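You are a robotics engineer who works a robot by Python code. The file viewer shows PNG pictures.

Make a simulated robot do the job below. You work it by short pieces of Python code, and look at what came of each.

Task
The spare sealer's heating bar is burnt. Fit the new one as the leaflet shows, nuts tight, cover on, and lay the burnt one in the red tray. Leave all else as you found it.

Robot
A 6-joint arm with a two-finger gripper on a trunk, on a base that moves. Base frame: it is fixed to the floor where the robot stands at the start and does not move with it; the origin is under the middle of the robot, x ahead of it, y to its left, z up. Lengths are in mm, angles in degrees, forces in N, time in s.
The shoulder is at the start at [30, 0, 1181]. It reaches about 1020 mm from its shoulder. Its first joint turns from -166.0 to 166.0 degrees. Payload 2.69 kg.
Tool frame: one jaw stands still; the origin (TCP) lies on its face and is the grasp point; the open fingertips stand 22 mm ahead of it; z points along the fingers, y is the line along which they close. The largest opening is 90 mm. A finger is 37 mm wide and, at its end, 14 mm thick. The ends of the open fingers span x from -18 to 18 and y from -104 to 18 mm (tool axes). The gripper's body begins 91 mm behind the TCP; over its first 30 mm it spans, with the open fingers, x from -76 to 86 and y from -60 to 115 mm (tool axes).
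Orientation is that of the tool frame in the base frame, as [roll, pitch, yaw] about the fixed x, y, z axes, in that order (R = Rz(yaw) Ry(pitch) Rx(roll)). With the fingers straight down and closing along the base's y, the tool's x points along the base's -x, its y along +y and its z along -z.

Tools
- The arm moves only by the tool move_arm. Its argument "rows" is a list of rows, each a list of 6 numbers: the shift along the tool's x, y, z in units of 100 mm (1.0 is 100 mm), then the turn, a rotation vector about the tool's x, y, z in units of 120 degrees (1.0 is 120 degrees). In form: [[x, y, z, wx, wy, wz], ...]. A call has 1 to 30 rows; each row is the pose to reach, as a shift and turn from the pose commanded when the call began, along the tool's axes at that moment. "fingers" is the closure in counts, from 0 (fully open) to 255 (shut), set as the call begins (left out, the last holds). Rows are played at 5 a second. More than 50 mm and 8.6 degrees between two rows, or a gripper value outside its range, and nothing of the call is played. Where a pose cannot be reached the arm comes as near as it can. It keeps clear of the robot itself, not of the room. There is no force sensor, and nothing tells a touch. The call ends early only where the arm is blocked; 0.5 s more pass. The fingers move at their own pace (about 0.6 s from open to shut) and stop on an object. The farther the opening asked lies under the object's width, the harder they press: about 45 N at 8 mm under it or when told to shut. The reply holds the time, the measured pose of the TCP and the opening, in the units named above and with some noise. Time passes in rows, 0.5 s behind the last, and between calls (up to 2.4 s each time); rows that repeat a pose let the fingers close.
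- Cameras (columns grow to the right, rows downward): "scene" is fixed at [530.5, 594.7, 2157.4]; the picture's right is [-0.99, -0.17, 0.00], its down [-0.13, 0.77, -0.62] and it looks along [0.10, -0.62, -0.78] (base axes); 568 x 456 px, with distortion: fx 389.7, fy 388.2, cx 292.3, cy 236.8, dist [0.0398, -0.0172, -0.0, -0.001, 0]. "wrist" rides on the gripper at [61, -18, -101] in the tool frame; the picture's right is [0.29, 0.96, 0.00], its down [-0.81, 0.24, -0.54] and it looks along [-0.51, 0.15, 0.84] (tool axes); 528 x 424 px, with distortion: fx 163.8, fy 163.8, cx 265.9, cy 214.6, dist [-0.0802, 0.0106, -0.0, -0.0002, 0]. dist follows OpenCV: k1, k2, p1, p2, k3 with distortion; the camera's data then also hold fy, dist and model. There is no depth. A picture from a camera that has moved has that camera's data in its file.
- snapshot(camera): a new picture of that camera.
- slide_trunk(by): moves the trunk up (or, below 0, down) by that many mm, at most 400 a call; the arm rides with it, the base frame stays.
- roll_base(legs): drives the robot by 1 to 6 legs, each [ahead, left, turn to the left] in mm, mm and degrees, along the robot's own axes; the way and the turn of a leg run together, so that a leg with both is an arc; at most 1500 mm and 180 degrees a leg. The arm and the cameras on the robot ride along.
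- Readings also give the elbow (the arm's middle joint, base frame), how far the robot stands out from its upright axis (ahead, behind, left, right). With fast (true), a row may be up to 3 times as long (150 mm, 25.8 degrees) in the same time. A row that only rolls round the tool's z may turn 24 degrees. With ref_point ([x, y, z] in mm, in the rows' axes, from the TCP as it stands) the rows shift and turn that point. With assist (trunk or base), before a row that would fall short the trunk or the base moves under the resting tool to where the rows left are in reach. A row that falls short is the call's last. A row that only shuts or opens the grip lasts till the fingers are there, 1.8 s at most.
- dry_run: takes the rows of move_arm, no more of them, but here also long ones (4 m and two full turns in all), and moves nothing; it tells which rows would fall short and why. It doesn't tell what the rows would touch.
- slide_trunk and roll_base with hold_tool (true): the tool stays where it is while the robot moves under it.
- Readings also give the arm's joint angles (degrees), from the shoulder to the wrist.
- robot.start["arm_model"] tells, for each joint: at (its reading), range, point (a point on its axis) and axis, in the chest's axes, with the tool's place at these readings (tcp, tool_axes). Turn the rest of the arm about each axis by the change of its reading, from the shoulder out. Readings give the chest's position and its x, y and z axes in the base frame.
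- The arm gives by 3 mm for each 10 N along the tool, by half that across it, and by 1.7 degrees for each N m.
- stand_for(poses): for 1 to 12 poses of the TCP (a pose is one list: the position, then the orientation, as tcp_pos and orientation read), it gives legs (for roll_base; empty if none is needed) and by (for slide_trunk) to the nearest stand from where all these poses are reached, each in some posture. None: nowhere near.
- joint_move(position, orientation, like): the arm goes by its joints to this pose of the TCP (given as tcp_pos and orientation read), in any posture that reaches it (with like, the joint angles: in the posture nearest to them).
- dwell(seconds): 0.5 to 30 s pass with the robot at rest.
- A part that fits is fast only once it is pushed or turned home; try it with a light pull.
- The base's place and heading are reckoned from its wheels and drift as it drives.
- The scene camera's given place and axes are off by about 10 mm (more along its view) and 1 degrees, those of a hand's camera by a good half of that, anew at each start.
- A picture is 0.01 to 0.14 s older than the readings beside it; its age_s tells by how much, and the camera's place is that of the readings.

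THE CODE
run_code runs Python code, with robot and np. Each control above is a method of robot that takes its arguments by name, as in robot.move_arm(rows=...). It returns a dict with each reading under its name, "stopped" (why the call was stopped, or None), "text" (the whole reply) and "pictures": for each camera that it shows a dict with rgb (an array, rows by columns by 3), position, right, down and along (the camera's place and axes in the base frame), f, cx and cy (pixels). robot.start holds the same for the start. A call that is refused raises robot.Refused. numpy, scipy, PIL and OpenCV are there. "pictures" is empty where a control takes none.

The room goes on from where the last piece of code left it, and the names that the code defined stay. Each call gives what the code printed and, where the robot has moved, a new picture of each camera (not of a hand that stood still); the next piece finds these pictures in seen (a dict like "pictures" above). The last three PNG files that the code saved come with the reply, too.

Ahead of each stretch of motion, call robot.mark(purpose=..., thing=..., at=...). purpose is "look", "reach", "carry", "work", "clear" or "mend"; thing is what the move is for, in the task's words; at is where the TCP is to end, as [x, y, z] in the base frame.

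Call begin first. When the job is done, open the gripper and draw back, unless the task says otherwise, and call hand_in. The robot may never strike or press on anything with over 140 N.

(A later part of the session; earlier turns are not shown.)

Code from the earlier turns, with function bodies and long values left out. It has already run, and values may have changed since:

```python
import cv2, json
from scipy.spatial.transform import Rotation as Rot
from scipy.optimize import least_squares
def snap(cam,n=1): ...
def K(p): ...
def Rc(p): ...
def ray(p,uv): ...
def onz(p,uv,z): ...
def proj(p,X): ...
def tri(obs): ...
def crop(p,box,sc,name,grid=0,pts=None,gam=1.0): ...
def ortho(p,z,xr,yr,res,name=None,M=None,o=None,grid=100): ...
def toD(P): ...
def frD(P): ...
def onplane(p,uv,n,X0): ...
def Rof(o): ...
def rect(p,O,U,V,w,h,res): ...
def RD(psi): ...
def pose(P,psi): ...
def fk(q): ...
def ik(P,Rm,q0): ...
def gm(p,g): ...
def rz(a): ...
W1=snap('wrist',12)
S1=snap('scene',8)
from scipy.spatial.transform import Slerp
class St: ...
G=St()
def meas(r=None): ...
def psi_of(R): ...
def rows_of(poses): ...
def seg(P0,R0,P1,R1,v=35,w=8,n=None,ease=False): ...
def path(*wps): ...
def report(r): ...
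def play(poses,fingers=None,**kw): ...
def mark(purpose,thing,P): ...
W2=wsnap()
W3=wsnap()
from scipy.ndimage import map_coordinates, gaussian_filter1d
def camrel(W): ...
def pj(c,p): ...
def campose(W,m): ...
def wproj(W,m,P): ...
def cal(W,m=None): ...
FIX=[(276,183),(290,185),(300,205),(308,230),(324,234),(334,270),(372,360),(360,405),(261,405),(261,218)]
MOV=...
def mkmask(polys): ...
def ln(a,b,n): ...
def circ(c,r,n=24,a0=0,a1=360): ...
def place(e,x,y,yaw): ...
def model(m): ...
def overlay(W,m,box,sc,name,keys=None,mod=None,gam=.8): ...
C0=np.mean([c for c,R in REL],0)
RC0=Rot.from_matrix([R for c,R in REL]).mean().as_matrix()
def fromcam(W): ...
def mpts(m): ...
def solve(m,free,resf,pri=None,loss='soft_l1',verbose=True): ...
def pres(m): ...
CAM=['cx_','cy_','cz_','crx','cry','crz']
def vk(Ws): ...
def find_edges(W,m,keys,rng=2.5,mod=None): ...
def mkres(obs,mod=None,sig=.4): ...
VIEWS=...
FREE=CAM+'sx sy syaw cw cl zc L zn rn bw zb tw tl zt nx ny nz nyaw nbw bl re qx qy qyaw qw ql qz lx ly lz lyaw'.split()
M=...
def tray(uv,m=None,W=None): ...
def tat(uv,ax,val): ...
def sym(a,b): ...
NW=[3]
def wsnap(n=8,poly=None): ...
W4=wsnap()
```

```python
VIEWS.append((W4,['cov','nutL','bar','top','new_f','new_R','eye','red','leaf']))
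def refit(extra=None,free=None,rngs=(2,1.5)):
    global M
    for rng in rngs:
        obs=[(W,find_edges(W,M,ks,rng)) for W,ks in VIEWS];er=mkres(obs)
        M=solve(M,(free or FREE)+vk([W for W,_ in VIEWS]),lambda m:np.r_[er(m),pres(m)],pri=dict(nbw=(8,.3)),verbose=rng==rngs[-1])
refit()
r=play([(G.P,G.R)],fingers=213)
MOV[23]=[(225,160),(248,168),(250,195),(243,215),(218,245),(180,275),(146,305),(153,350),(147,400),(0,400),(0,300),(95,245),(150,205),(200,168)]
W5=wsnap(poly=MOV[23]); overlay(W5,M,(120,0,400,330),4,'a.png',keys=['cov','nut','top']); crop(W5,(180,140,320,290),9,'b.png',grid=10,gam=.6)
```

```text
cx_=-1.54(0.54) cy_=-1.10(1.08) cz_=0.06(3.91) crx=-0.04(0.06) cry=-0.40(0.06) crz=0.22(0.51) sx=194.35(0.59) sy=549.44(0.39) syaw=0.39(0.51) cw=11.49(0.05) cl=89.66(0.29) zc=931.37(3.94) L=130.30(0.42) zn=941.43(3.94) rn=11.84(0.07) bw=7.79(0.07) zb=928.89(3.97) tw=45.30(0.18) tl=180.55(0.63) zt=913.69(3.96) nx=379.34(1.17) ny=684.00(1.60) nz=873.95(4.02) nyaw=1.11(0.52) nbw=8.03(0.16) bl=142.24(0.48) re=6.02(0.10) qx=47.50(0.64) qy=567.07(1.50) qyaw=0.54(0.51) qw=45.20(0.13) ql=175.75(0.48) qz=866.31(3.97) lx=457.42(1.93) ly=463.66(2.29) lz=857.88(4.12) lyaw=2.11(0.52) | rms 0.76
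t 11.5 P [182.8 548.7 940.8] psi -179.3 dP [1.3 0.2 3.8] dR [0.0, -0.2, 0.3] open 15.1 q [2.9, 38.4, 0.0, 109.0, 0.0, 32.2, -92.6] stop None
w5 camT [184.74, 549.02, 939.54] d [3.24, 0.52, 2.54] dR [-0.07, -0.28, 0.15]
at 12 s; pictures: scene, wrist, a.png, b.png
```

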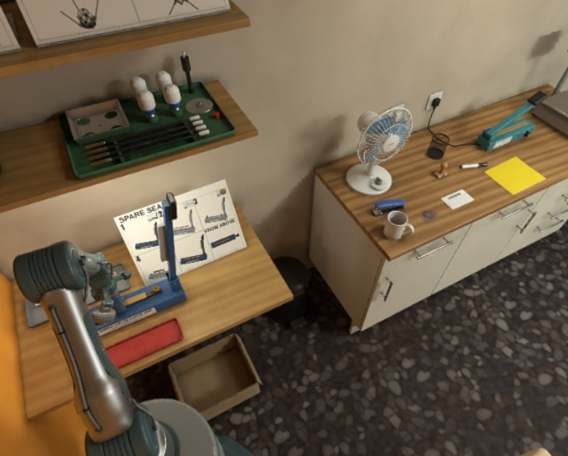

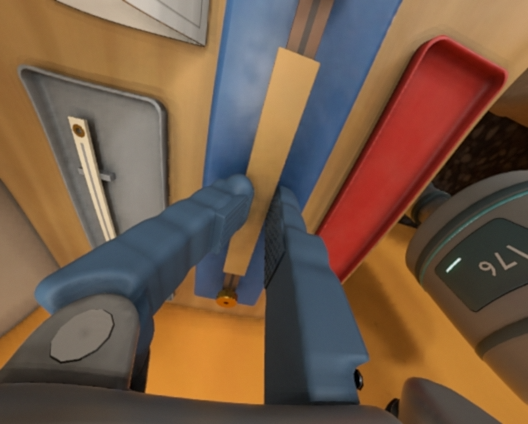

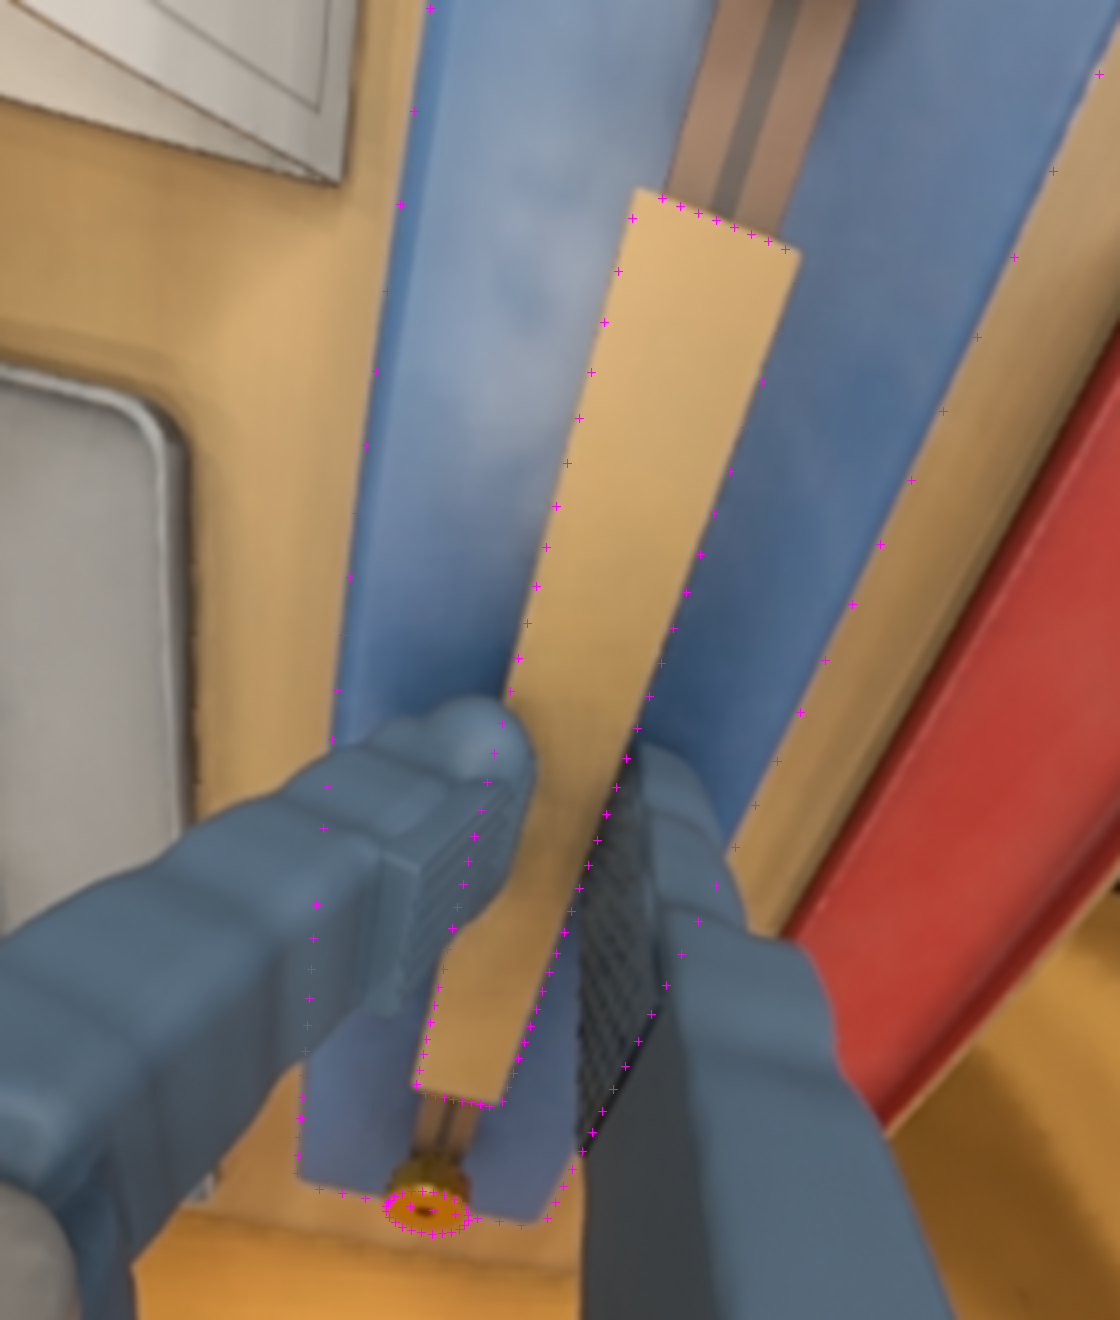

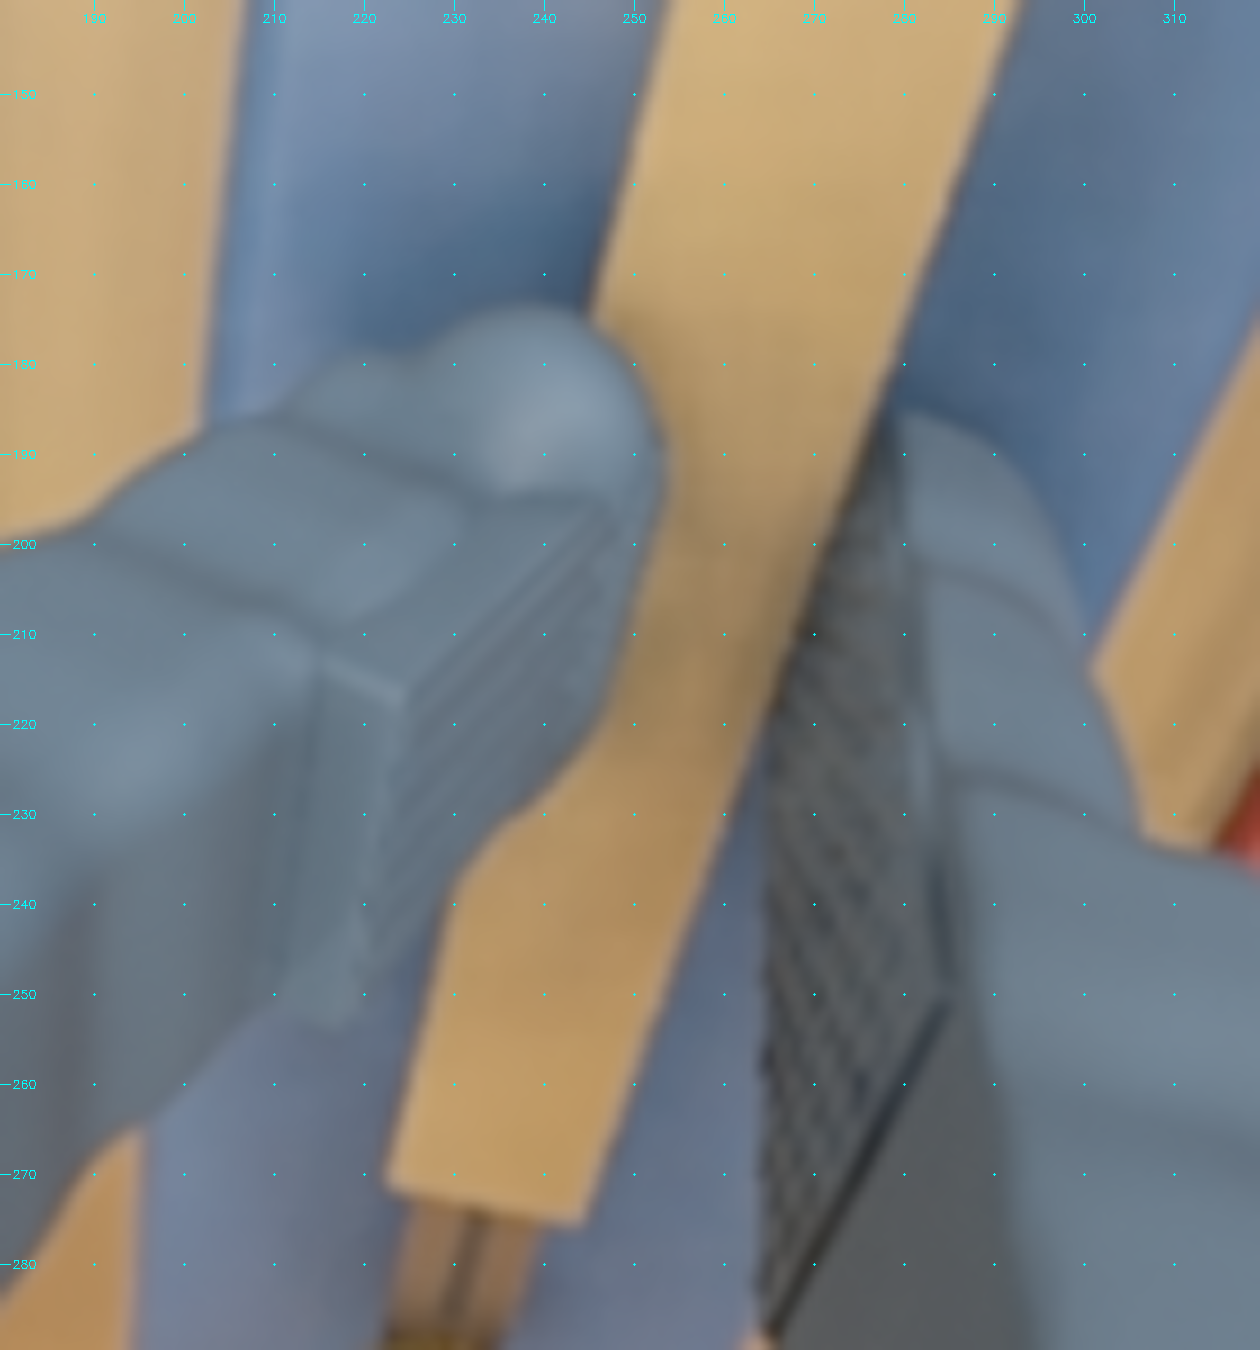

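```python
print('fix tip',sym((278,186),(265.3,218)), sym((275,189),(267,214)))
print('mov base face 15',sym((224,217),(219.5,252)), 'in',sym((214.5,212),(211.5,251)))
print('mov base face 45',sym((189.5,203),(187.5,242.5)),'90',sym((124,197),(133,238)))
print('pad end 15',sym((246,195),(236,230)))
print('bulb line',sym((253.3,193),(247,218)))
for uv in [(238,173),(246,175.5),(251,182),(253.5,191),(251,205),(247.5,217),(244,223),(238,229)]:
    print(uv,[tat(uv,0,x) for x in (14,8,0,-8,-14)])
S5=snap('scene',8);crop(S5,(90,265,150,325),16,'a.png',grid=10,gam=.7);crop(S1,(55,255,120,315),16,'b.png',grid=10,gam=.7)
```

```text
fix tip (np.float64(15.2), array([15.2,  3.4, 13.4]), array([-15.2,   2.5,  13.6])) (np.float64(11.7), array([11.7,  2.3, 14.8]), array([-11.7,   2.9,  14.7]))
mov base face 15 (np.float64(12.1), array([ 12.1, -25.7, -36.3]), array([-12.1, -24.7, -36.2])) in (np.float64(13.3), array([ 13.3, -30.5, -35.8]), array([-13.3, -29.2, -35.6]))
mov base face 45 (np.float64(13.2), array([ 13.2, -43.2, -33.3]), array([-13.2, -43.5, -33.4])) 90 (np.float64(12.4), array([ 12.4, -69.9, -39.8]), array([-12.4, -69.7, -39.6]))
pad end 15 (np.float64(14.0), array([ 14. , -18. , -11.9]), array([-14. , -18.8, -11.9]))
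bulb line (np.float64(10.6), array([ 10.6, -13.5,   0.5]), array([-10.6, -13. ,   0.4]))
(238, 173) [array([ 14. , -27.7,  20.4]), array([  8. , -28.9,  36.6]), array([  0. , -30.5,  58.2]), array([ -8. , -32.1,  79.8]), array([-14. , -33.3,  96. ])]
(246, 175.5) [array([ 14. , -21.4,  19.8]), array([  8. , -21.8,  35.9]), array([  0. , -22.2,  57.4]), array([ -8. , -22.7,  78.9]), array([-14. , -23.1,  95. ])]
(251, 182) [array([ 14. , -16.7,   9.9]), array([  8. , -16.4,  24.6]), array([  0. , -16. ,  44.3]), array([ -8. , -15.7,  64. ]), array([-14. , -15.4,  78.8])]
(253.5, 191) [array([ 14. , -13.9,  -3.7]), array([  8. , -13.3,   9.2]), array([  0. , -12.4,  26.5]), array([ -8. , -11.6,  43.8]), array([-14. , -10.9,  56.7])]
(251, 205) [array([ 14. , -14.1, -22.2]), array([  8. , -13.5, -11.7]), array([  0. , -12.7,   2.3]), array([ -8. , -11.8,  16.3]), array([-14. , -11.2,  26.8])]
(247.5, 217) [array([ 14. , -14.9, -34.4]), array([  8. , -14.4, -25.5]), array([ -0. , -13.7, -13.7]), array([ -8. , -13. ,  -1.9]), array([-14. , -12.5,   6.9])]
(244, 223) [array([ 14. , -16. , -39.8]), array([  8. , -15.7, -31.7]), array([  0. , -15.2, -20.8]), array([ -8. , -14.7, -10. ]), array([-14. , -14.3,  -1.9])]
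(238, 229) [array([ 14. , -18.1, -45. ]), array([  8. , -18. , -37.6]), array([  0. , -17.8, -27.7]), array([ -8. , -17.7, -17.8]), array([-14. , -17.6, -10.3])]
at 12 s; pictures: a.png, b.png
```

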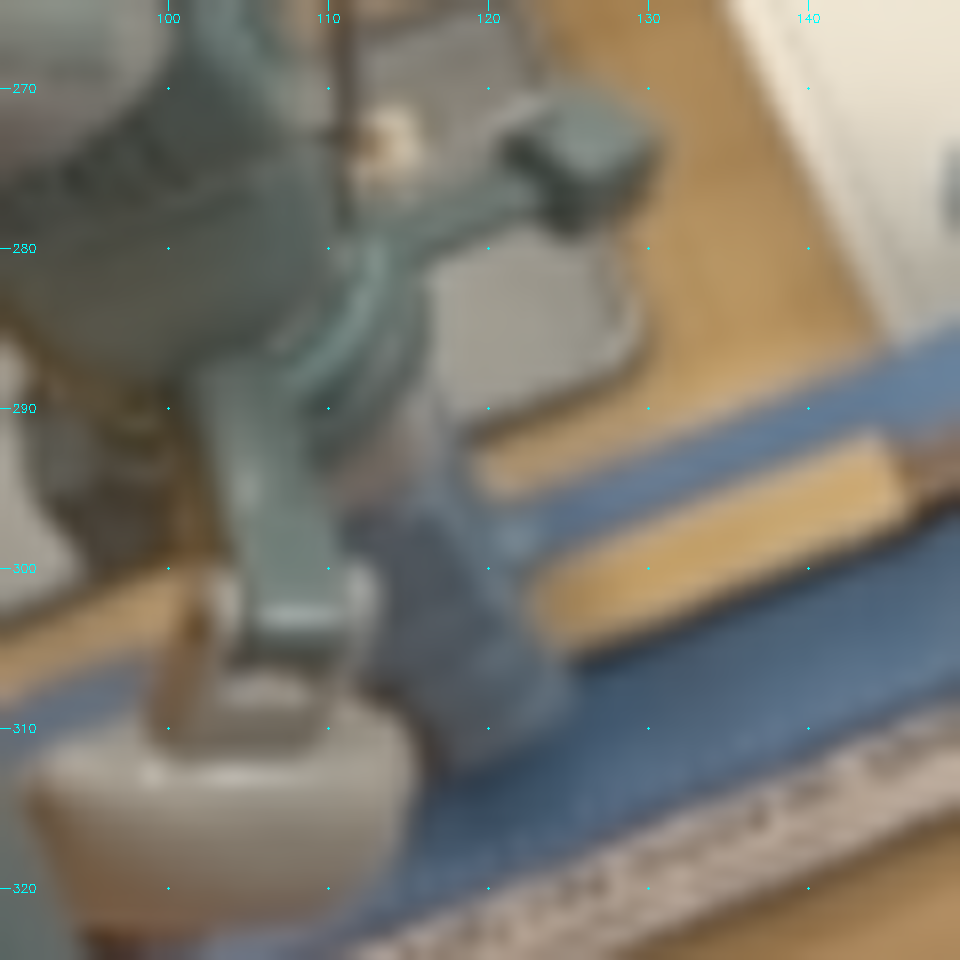

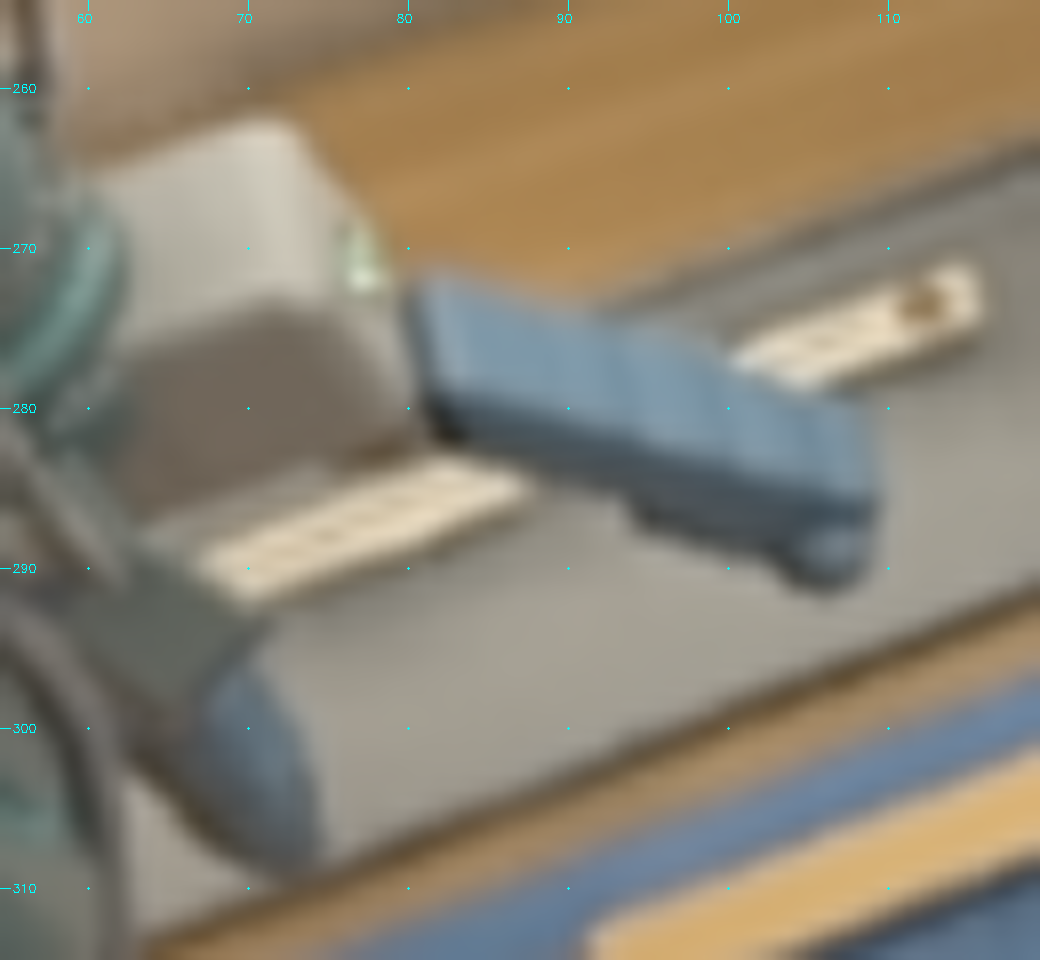

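```python
mark('mend',"spare sealer's cover (grip deeper)",[183,549,931])
R_=G.R
r=play([(G.P,R_),(G.P,R_),([181.5,548.5,933.5],R_),([181.5,548.5,930],R_)],fingers=156)
W6=wsnap(poly=MOV[23]); overlay(W6,M,(120,0,400,330),4,'a.png',keys=['cov','nut','top'])
```

```text
t 13.0 P [180.9 547.7 933.3] psi -179.3 dP [-0.6 -0.8  3.3] dR [0.0, -0.2, 0.3] open 34.5 q [2.9, 39.2, 0.0, 109.4, 0.0, 31.1, -92.6] stop None
w6 camT [182.18, 548.77, 931.14] d [0.68, 0.27, 1.14] dR [-0.09, -0.21, 0.19]
at 13 s; pictures: scene, wrist, a.png
```

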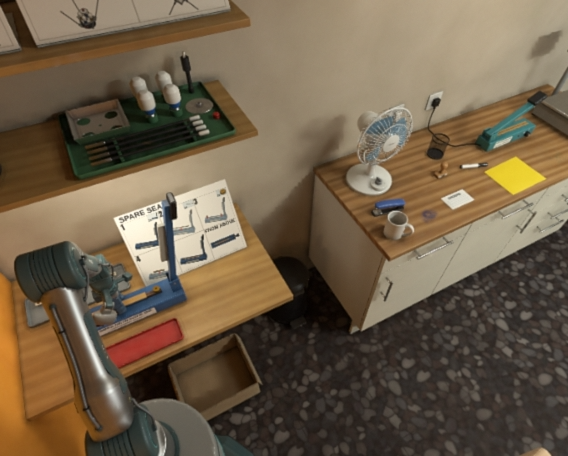

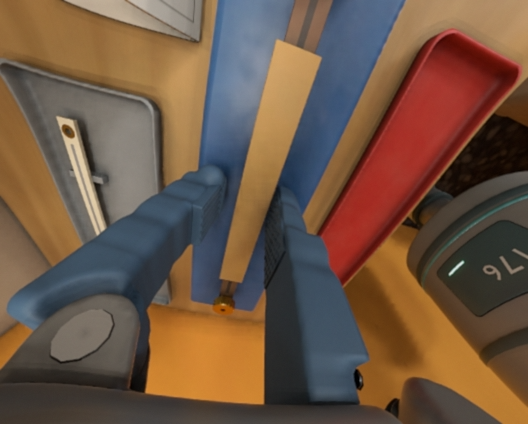

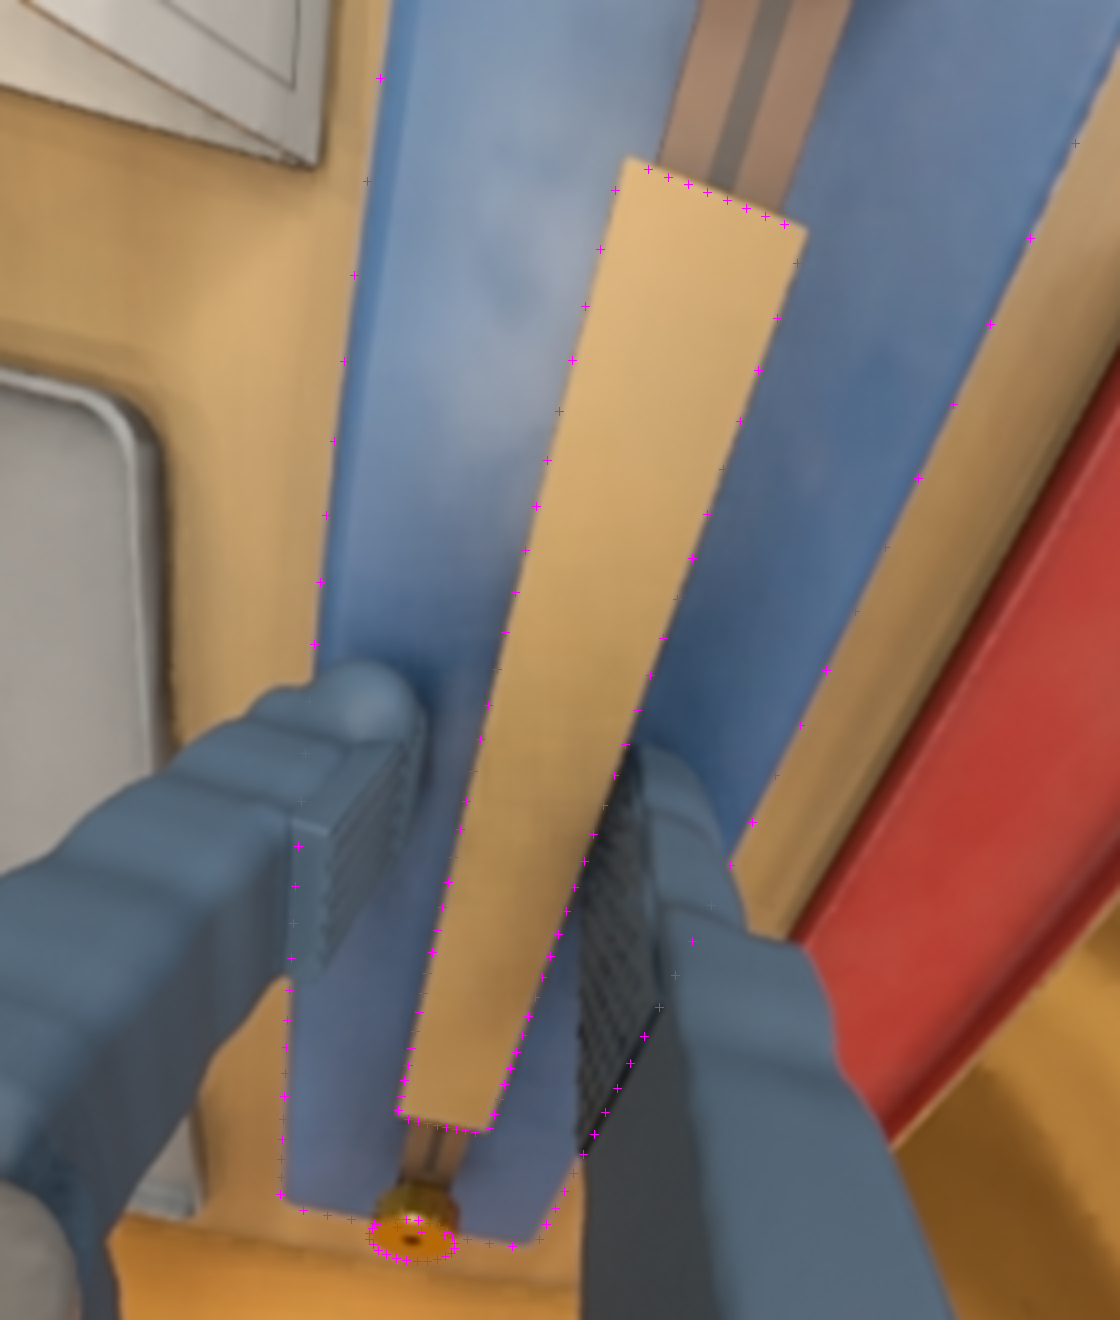

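```python
def viewpose(W,keys,m=None,sT=3,sR=.5):
    m=dict(m or M);k=W['key']
    pri={k+a:sT for a in('tx','ty','tz')};pri.update({k+a:sR for a in('rx','ry','rz')})
    for rng in (3,1.5):
        er=mkres([(W,find_edges(W,m,keys,rng))]);m=solve(m,vk([W]),er,pri=pri,verbose=False)
    d=np.array([m[a] for a in vk([W])])
    print(k,'vis T',np.round(W['T']+d[:3],2).tolist(),'cam',np.round(W['T'],2).tolist(),'read',np.round(W['Tr'],2).tolist(),'dR vis',np.round(d[3:],2).tolist(),'dR read',np.round(np.degrees(Rot.from_matrix(W['TRr']@W['TR'].T).as_rotvec()),2).tolist(),'rms',np.sqrt(np.mean(er(m)**2)).round(2))
    return m
for W in (W3,W4,W5,W6): viewpose(W,['cov','nutL','bar','top','new_f','new_R','eye','red','leaf'])
```

```text
w3 vis T [177.61, 548.36, 972.99] cam [177.41, 548.7, 972.96] read [176.82, 547.54, 972.7] dR vis [0.14, 0.03, 0.01] dR read [-0.03, -0.08, -0.1] rms 0.51
w4 vis T [183.06, 548.95, 937.23] cam [183.02, 548.86, 937.94] read [182.66, 548.19, 937.6] dR vis [0.24, -0.14, -0.02] dR read [0.08, -0.06, 0.03] rms 0.77
w5 vis T [183.87, 549.25, 939.79] cam [184.74, 549.02, 939.54] read [182.8, 548.71, 940.8] dR vis [0.33, -0.14, 0.02] dR read [0.07, 0.08, 0.15] rms 0.71
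w6 vis T [182.15, 549.15, 931.29] cam [182.18, 548.77, 931.14] read [180.94, 547.72, 933.3] dR vis [0.27, -0.17, 0.03] dR read [0.09, 0.01, 0.11] rms 0.82
at 13 s; pictures: none, as the robot has not moved
```

```python
r=play([([182.3,548.5,928],R_)])
Wt=wsnap(4,poly=MOV[23])
r=play([(G.P,R_)],fingers=213)
W7=wsnap(poly=MOV[23]); viewpose(W7,['cov','nutL','bar','top','new_f','new_R','eye','red','leaf']);overlay(W7,M,(120,0,400,330),4,'a.png',keys=['cov','nut','top'])
```

```text
t 13.4 P [181.1 547.7 933.3] psi -179.3 dP [-1.2 -0.8  5.3] dR [0.0, -0.1, 0.3] open 34.5 q [2.9, 39.3, 0.0, 109.1, 0.0, 31.3, -92.6] stop None
w7 camT [182.17, 548.81, 931.08] d [-0.13, 0.31, 3.08] dR [-0.08, -0.12, 0.17]
t 14.3 P [183.7 548.6 932.4] psi -179.3 dP [1.4 0.1 4.4] dR [-0.0, 0.1, 0.3] open 21.5 q [2.9, 39.5, 0.0, 108.6, 0.0, 31.9, -92.6] stop None
w8 camT [183.15, 548.6, 932.51] d [0.85, 0.1, 4.51] dR [0.05, 0.19, 0.22]
w8 vis T [184.19, 549.11, 931.13] cam [183.15, 548.6, 932.51] read [183.68, 548.55, 932.4] dR vis [0.22, -0.29, -0.09] dR read [-0.05, -0.09, 0.08] rms 1.21
at 14 s; pictures: scene, wrist, a.png
```

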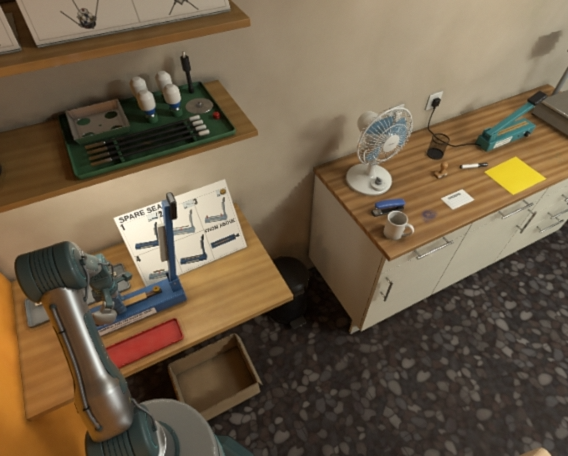

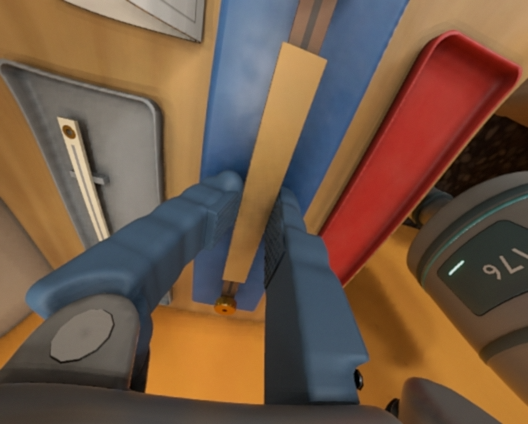

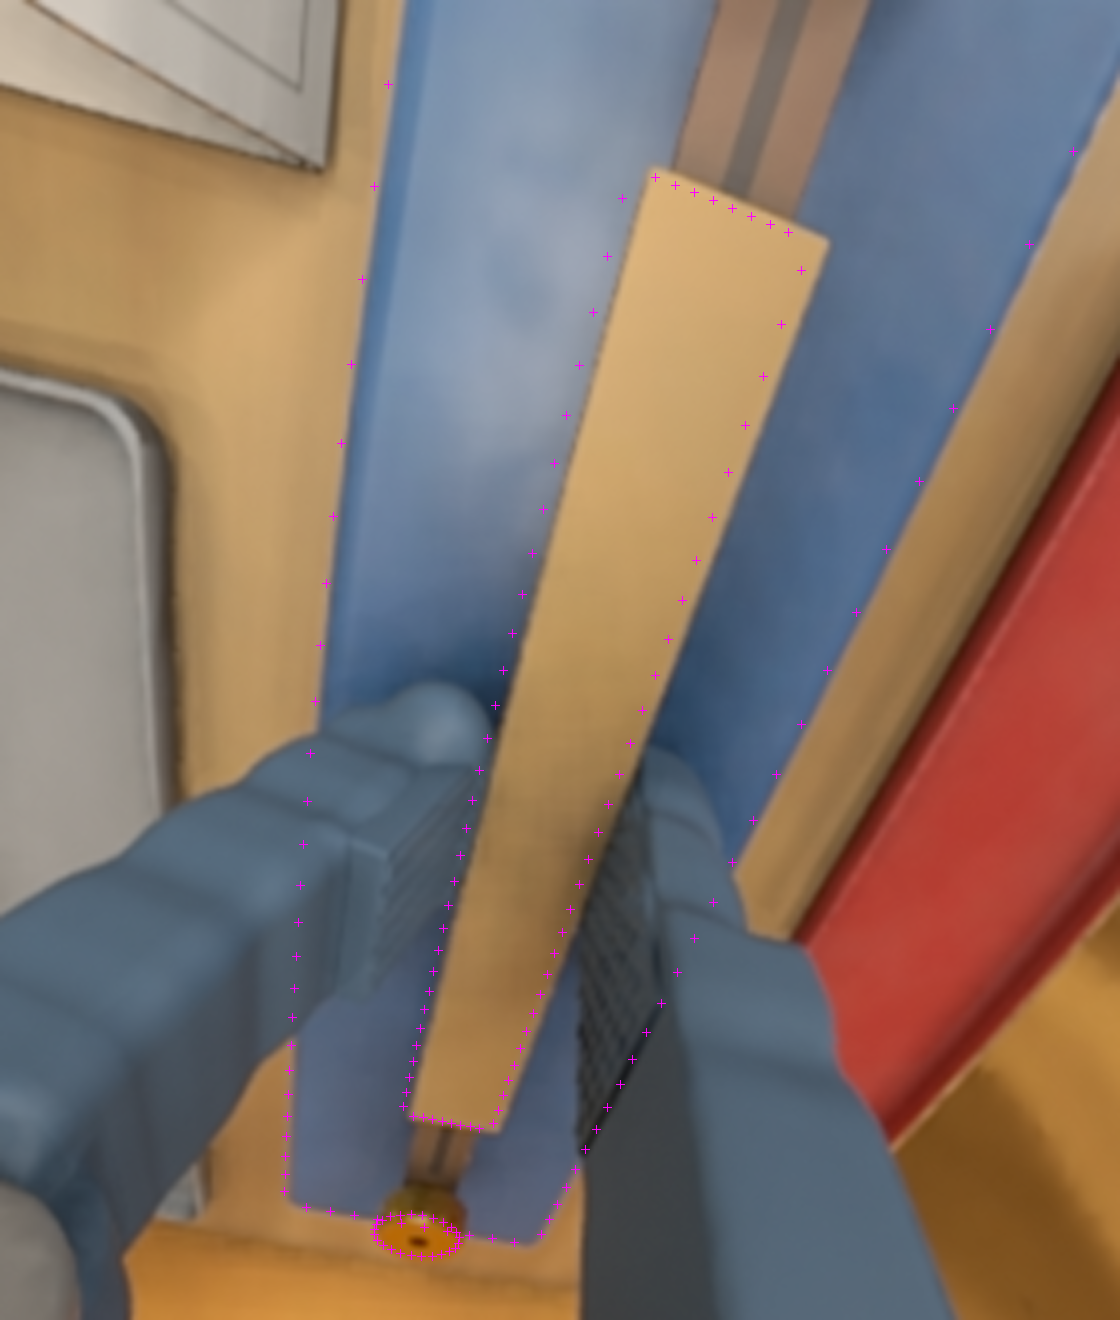

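```python
mark('carry',"cover (off the bar, onto the desk)",[60,270,872])
r=play([([183,548.6,932],R_),([183,548.6,938],R_),([183,548.6,948],R_),([183,548.6,965],R_)])
W9=wsnap(poly=MOV[23]); overlay(W9,M,(120,0,400,330),4,'a.png',keys=['nut','top']);S9=snap('scene',8);crop(S9,(60,265,190,345),11,'b.png',grid=10,gam=.7)
```

```text
t 15.6 P [183.9 548.7 966. ] psi -179.3 dP [0.9 0.1 1. ] dR [-0.0, 0.1, 0.3] open 21.5 q [2.9, 35.8, 0.0, 108.5, 0.0, 35.6, -92.6] stop None
w9 camT [185.13, 548.59, 965.55] d [2.13, -0.01, 0.55] dR [-0.05, 0.02, 0.28]
at 16 s; pictures: scene, wrist, a.png, b.png
```

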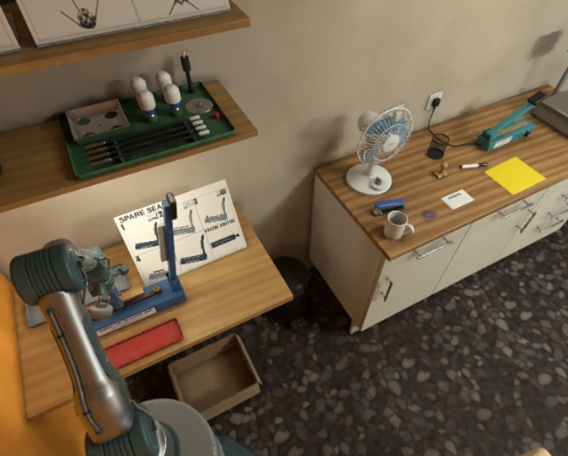

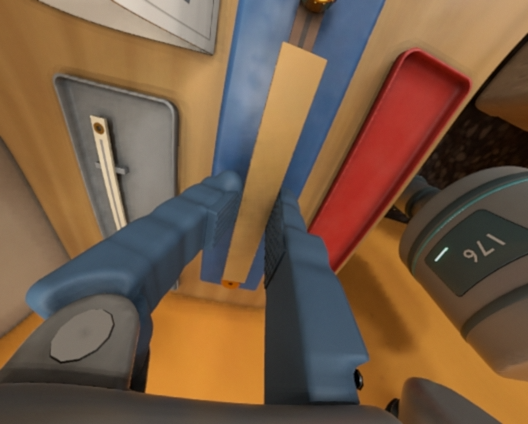

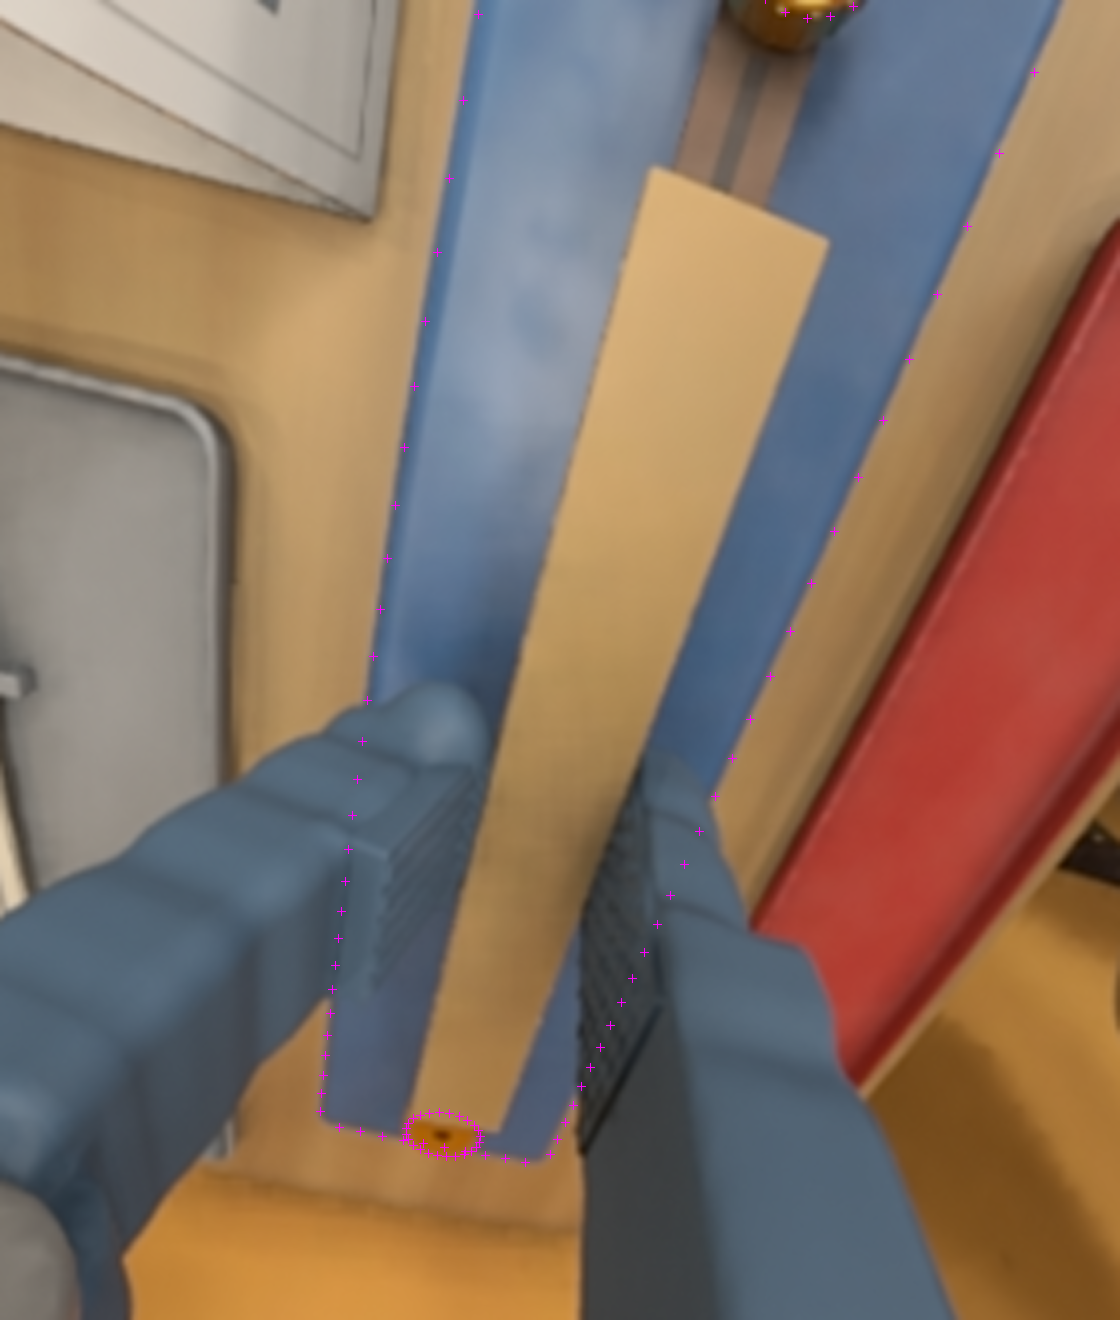

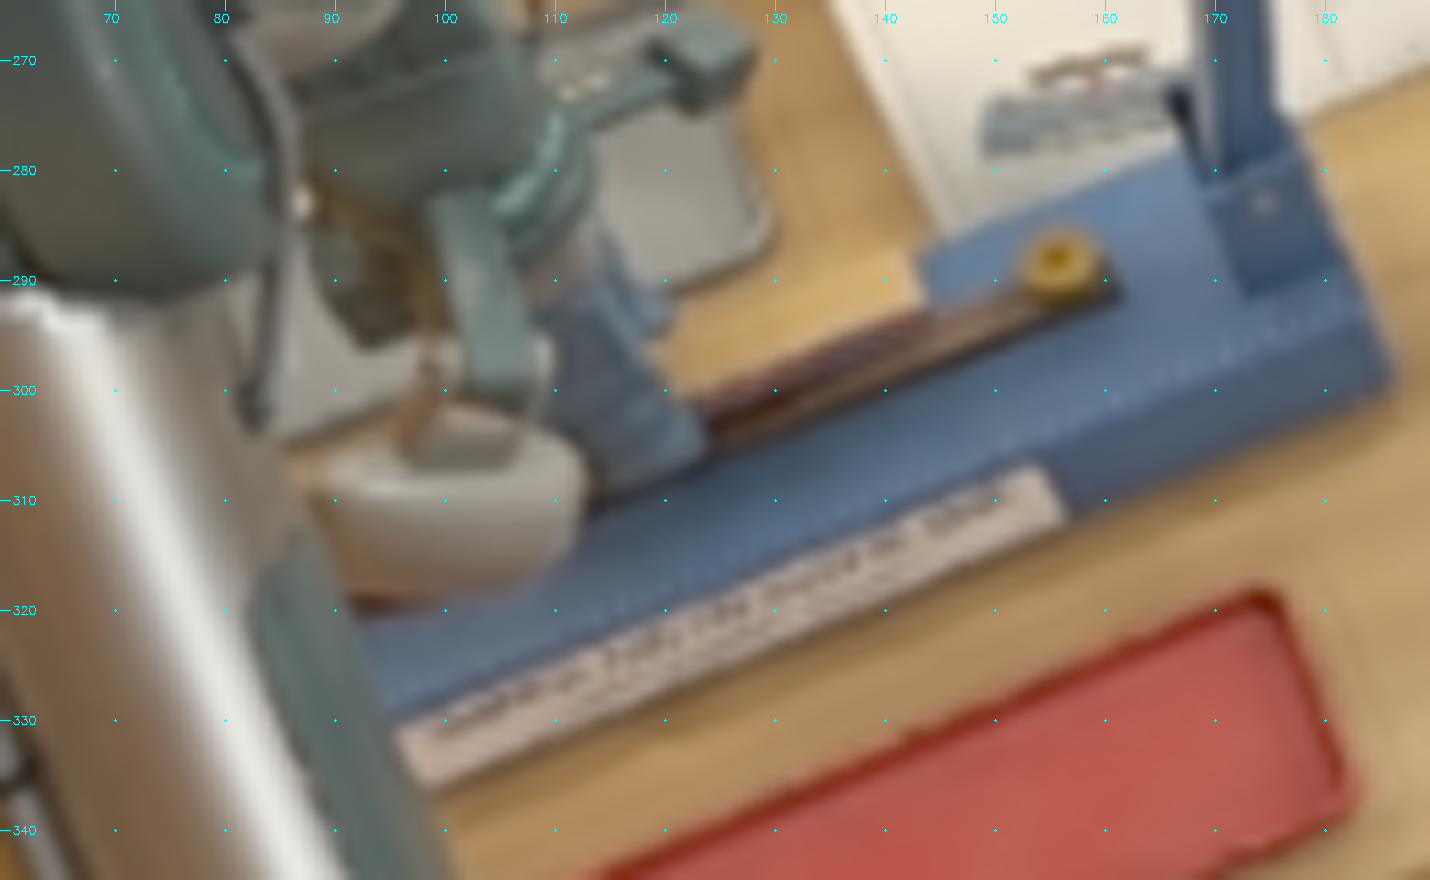

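```python
def fit_held(W,edges,m0,free,rngs=(4,2,1.5),pri=None,sig=.4):
    # edges(m) gives points in the tool frame
    Wt=dict(W);Wt['T']=np.zeros(3);Wt['TR']=np.eye(3);Wt['key']='none'
    m=dict(M);m.update(m0)
    for rng in rngs:
        ob=find_edges(Wt,m,[''],rng,mod=edges);m=solve(m,free,mkres([(Wt,ob)],mod=edges,sig=sig),pri=pri,verbose=rng==rngs[-1])
    return m,Wt
def hpose(m): return np.array([m['hx'],m['hy'],m['hz']]),Rot.from_euler('xyz',[m['ha'],m['hb'],m['hc']],degrees=True).as_matrix()
def heldcover(m):
    o,R=hpose(m);cw,cl=m['cw'],m['cl']
    E=dict(n=ln([-cl+3,cw,0],[cl-3,cw,0],40),f=ln([-cl+3,-cw,0],[cl-3,-cw,0],40),R=ln([cl,-cw+2,0],[cl,cw-2,0],10),L=ln([-cl,-cw+2,0],[-cl,cw-2,0],10))
    return {k:(e[0]@R.T+o,e[1]@R.T) for k,e in E.items()}
HP=['hx','hy','hz','ha','hb','hc']
MOV[21]=[(222,168),(241,175),(243,195),(236,225),(215,250),(180,280),(146,305),(153,350),(147,400),(0,400),(0,300),(95,245),(150,205),(200,172)]
W7['mask']=mkmask([FIX,MOV[21]]);W9['mask']=W7['mask']
hc,Wt=fit_held(W9,heldcover,dict(hx=0,hy=-9,hz=0,ha=0,hb=0,hc=0),HP,rngs=(6,3,1.5))
hc2,_=fit_held(W7,heldcover,{k:hc[k] for k in HP},HP)
overlay(Wt,hc,(180,20,360,310),5,'a.png',mod=heldcover)
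m=dict(M)
Wq=dict(W9);Wq['mask']=mkmask([FIX,MOV[21],[(280,36),(332,58),(250,290),(218,284)]])
for rng in (3,1.5): m=solve(m,['sx','sy','syaw']+vk([Wq]),mkres([(Wq,find_edges(Wq,m,['bar','top','nutR','new_f','new_R','eye','red','leaf'],rng))]),pri={Wq['key']+a:1.5 for a in('tx','ty','tz')})
print([round(m[k],2) for k in vk([Wq])])
# desk height from the scene camera and the wrist views
for W,uv in [(W1,(418,105)),(W2,(397,236))]: print([toD(onz(W,uv,z)) for z in (845,850,855,860)])
```

```text
hx=0.41(0.17) hy=-9.12(0.05) hz=0.72(0.22) ha=0.85(1.01) hb=-0.59(0.21) hc=0.39(0.04) | rms 0.33
hx=0.43(0.17) hy=-9.10(0.05) hz=0.77(0.22) ha=0.89(0.99) hb=-0.65(0.21) hc=0.37(0.04) | rms 0.26
sx=194.50(0.20) sy=549.28(0.68) syaw=0.37(0.08) | rms 0.62
sx=194.43(0.20) sy=549.24(0.68) syaw=0.40(0.07) | rms 0.5
[np.float64(-0.52), np.float64(0.77), np.float64(-0.2), np.float64(0.13), np.float64(0.02), np.float64(-0.09)]
[array([-33.3, 898.8, 845. ]), array([-31.7, 894.9, 850. ]), array([-30.1, 891. , 855. ]), array([-28.4, 887.2, 860. ])]
[array([-31.8, 897.9, 845. ]), array([-29. , 891.6, 850. ]), array([-26.2, 885.3, 855. ]), array([-23.4, 879. , 860. ])]
at 16 s; pictures: a.png
```

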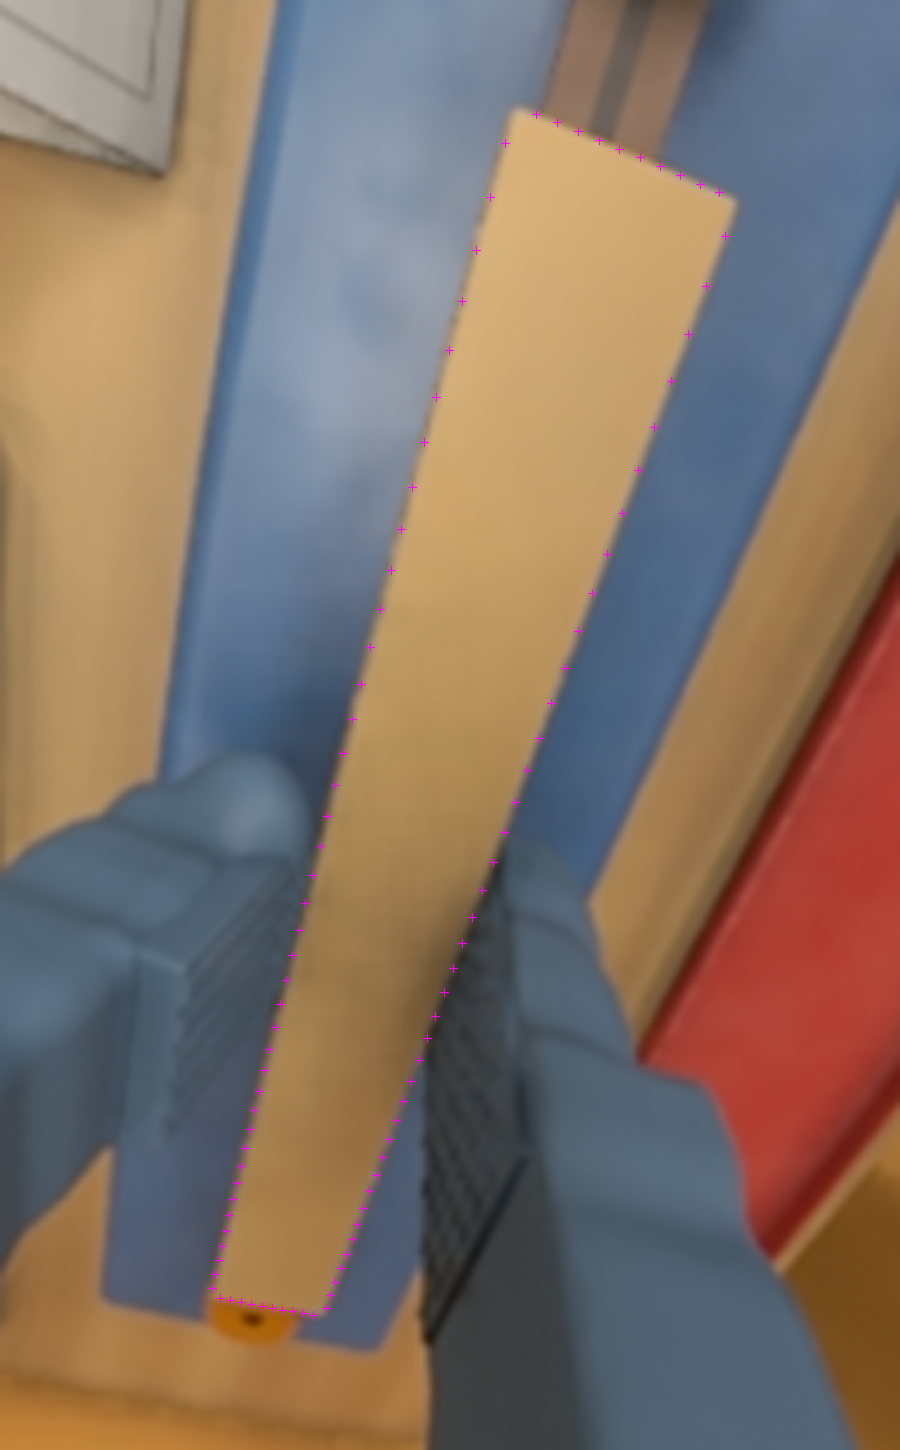

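```python
from scipy.interpolate import PchipInterpolator
def spline(*wps,v=40,w=8.0,ease=True):
    Ps=[G.P]+[np.array(a[0],float) for a in wps];Rs=[G.R]+[RD(a[1]) if np.isscalar(a[1]) else a[1] for a in wps]
    # insert nothing: each leg turns less than 180 degrees
    L=[0]
    for i in range(len(wps)):
        vv=wps[i][2] if len(wps[i])>2 else v
        L.append(L[-1]+max(np.linalg.norm(Ps[i+1]-Ps[i])/vv,np.degrees(Rot.from_matrix(Rs[i].T@Rs[i+1]).magnitude())/w,.3))
    f=PchipInterpolator(L,np.array(Ps));sl=Slerp(L,Rot.from_matrix(Rs))
    n=int(np.ceil(L[-1]))
    while True:
        t=np.minimum(np.linspace(0,L[-1],n+1),L[-1]);P=f(t)
        if np.linalg.norm(np.diff(P,axis=0),axis=1).max()<48: break
        n+=1
    return [(P[i],sl(t[i]).as_matrix()) for i in range(1,n+1)]
COVR=G.R
ps=spline(([150,535,975],COVR,25),([85,450,965],COVR),([60,310,915],COVR),([60,280,884],COVR,20))
print(len(ps));r=play(ps)
W10=wsnap(poly=MOV[21]);crop(W10,(0,0,528,424),3,'a.png',grid=20,gam=.8);S10=snap('scene',8);crop(S10,(120,240,270,370),9,'b.png',grid=10,gam=.7)
```

```text
11
t 18.2 P [ 60.6 278.8 886.1] psi -179.3 dP [ 0.6 -1.2  2.1] dR [-0.0, 0.1, 0.3] open 21.5 q [36.8, 42.6, 0.0, 113.9, -0.1, 23.5, -126.4] stop None
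w10 camT [61.94, 279.12, 885.66] d [1.94, -0.88, 1.66] dR [0.02, 0.1, 0.18]
at 18 s; pictures: scene, wrist, a.png, b.png
```

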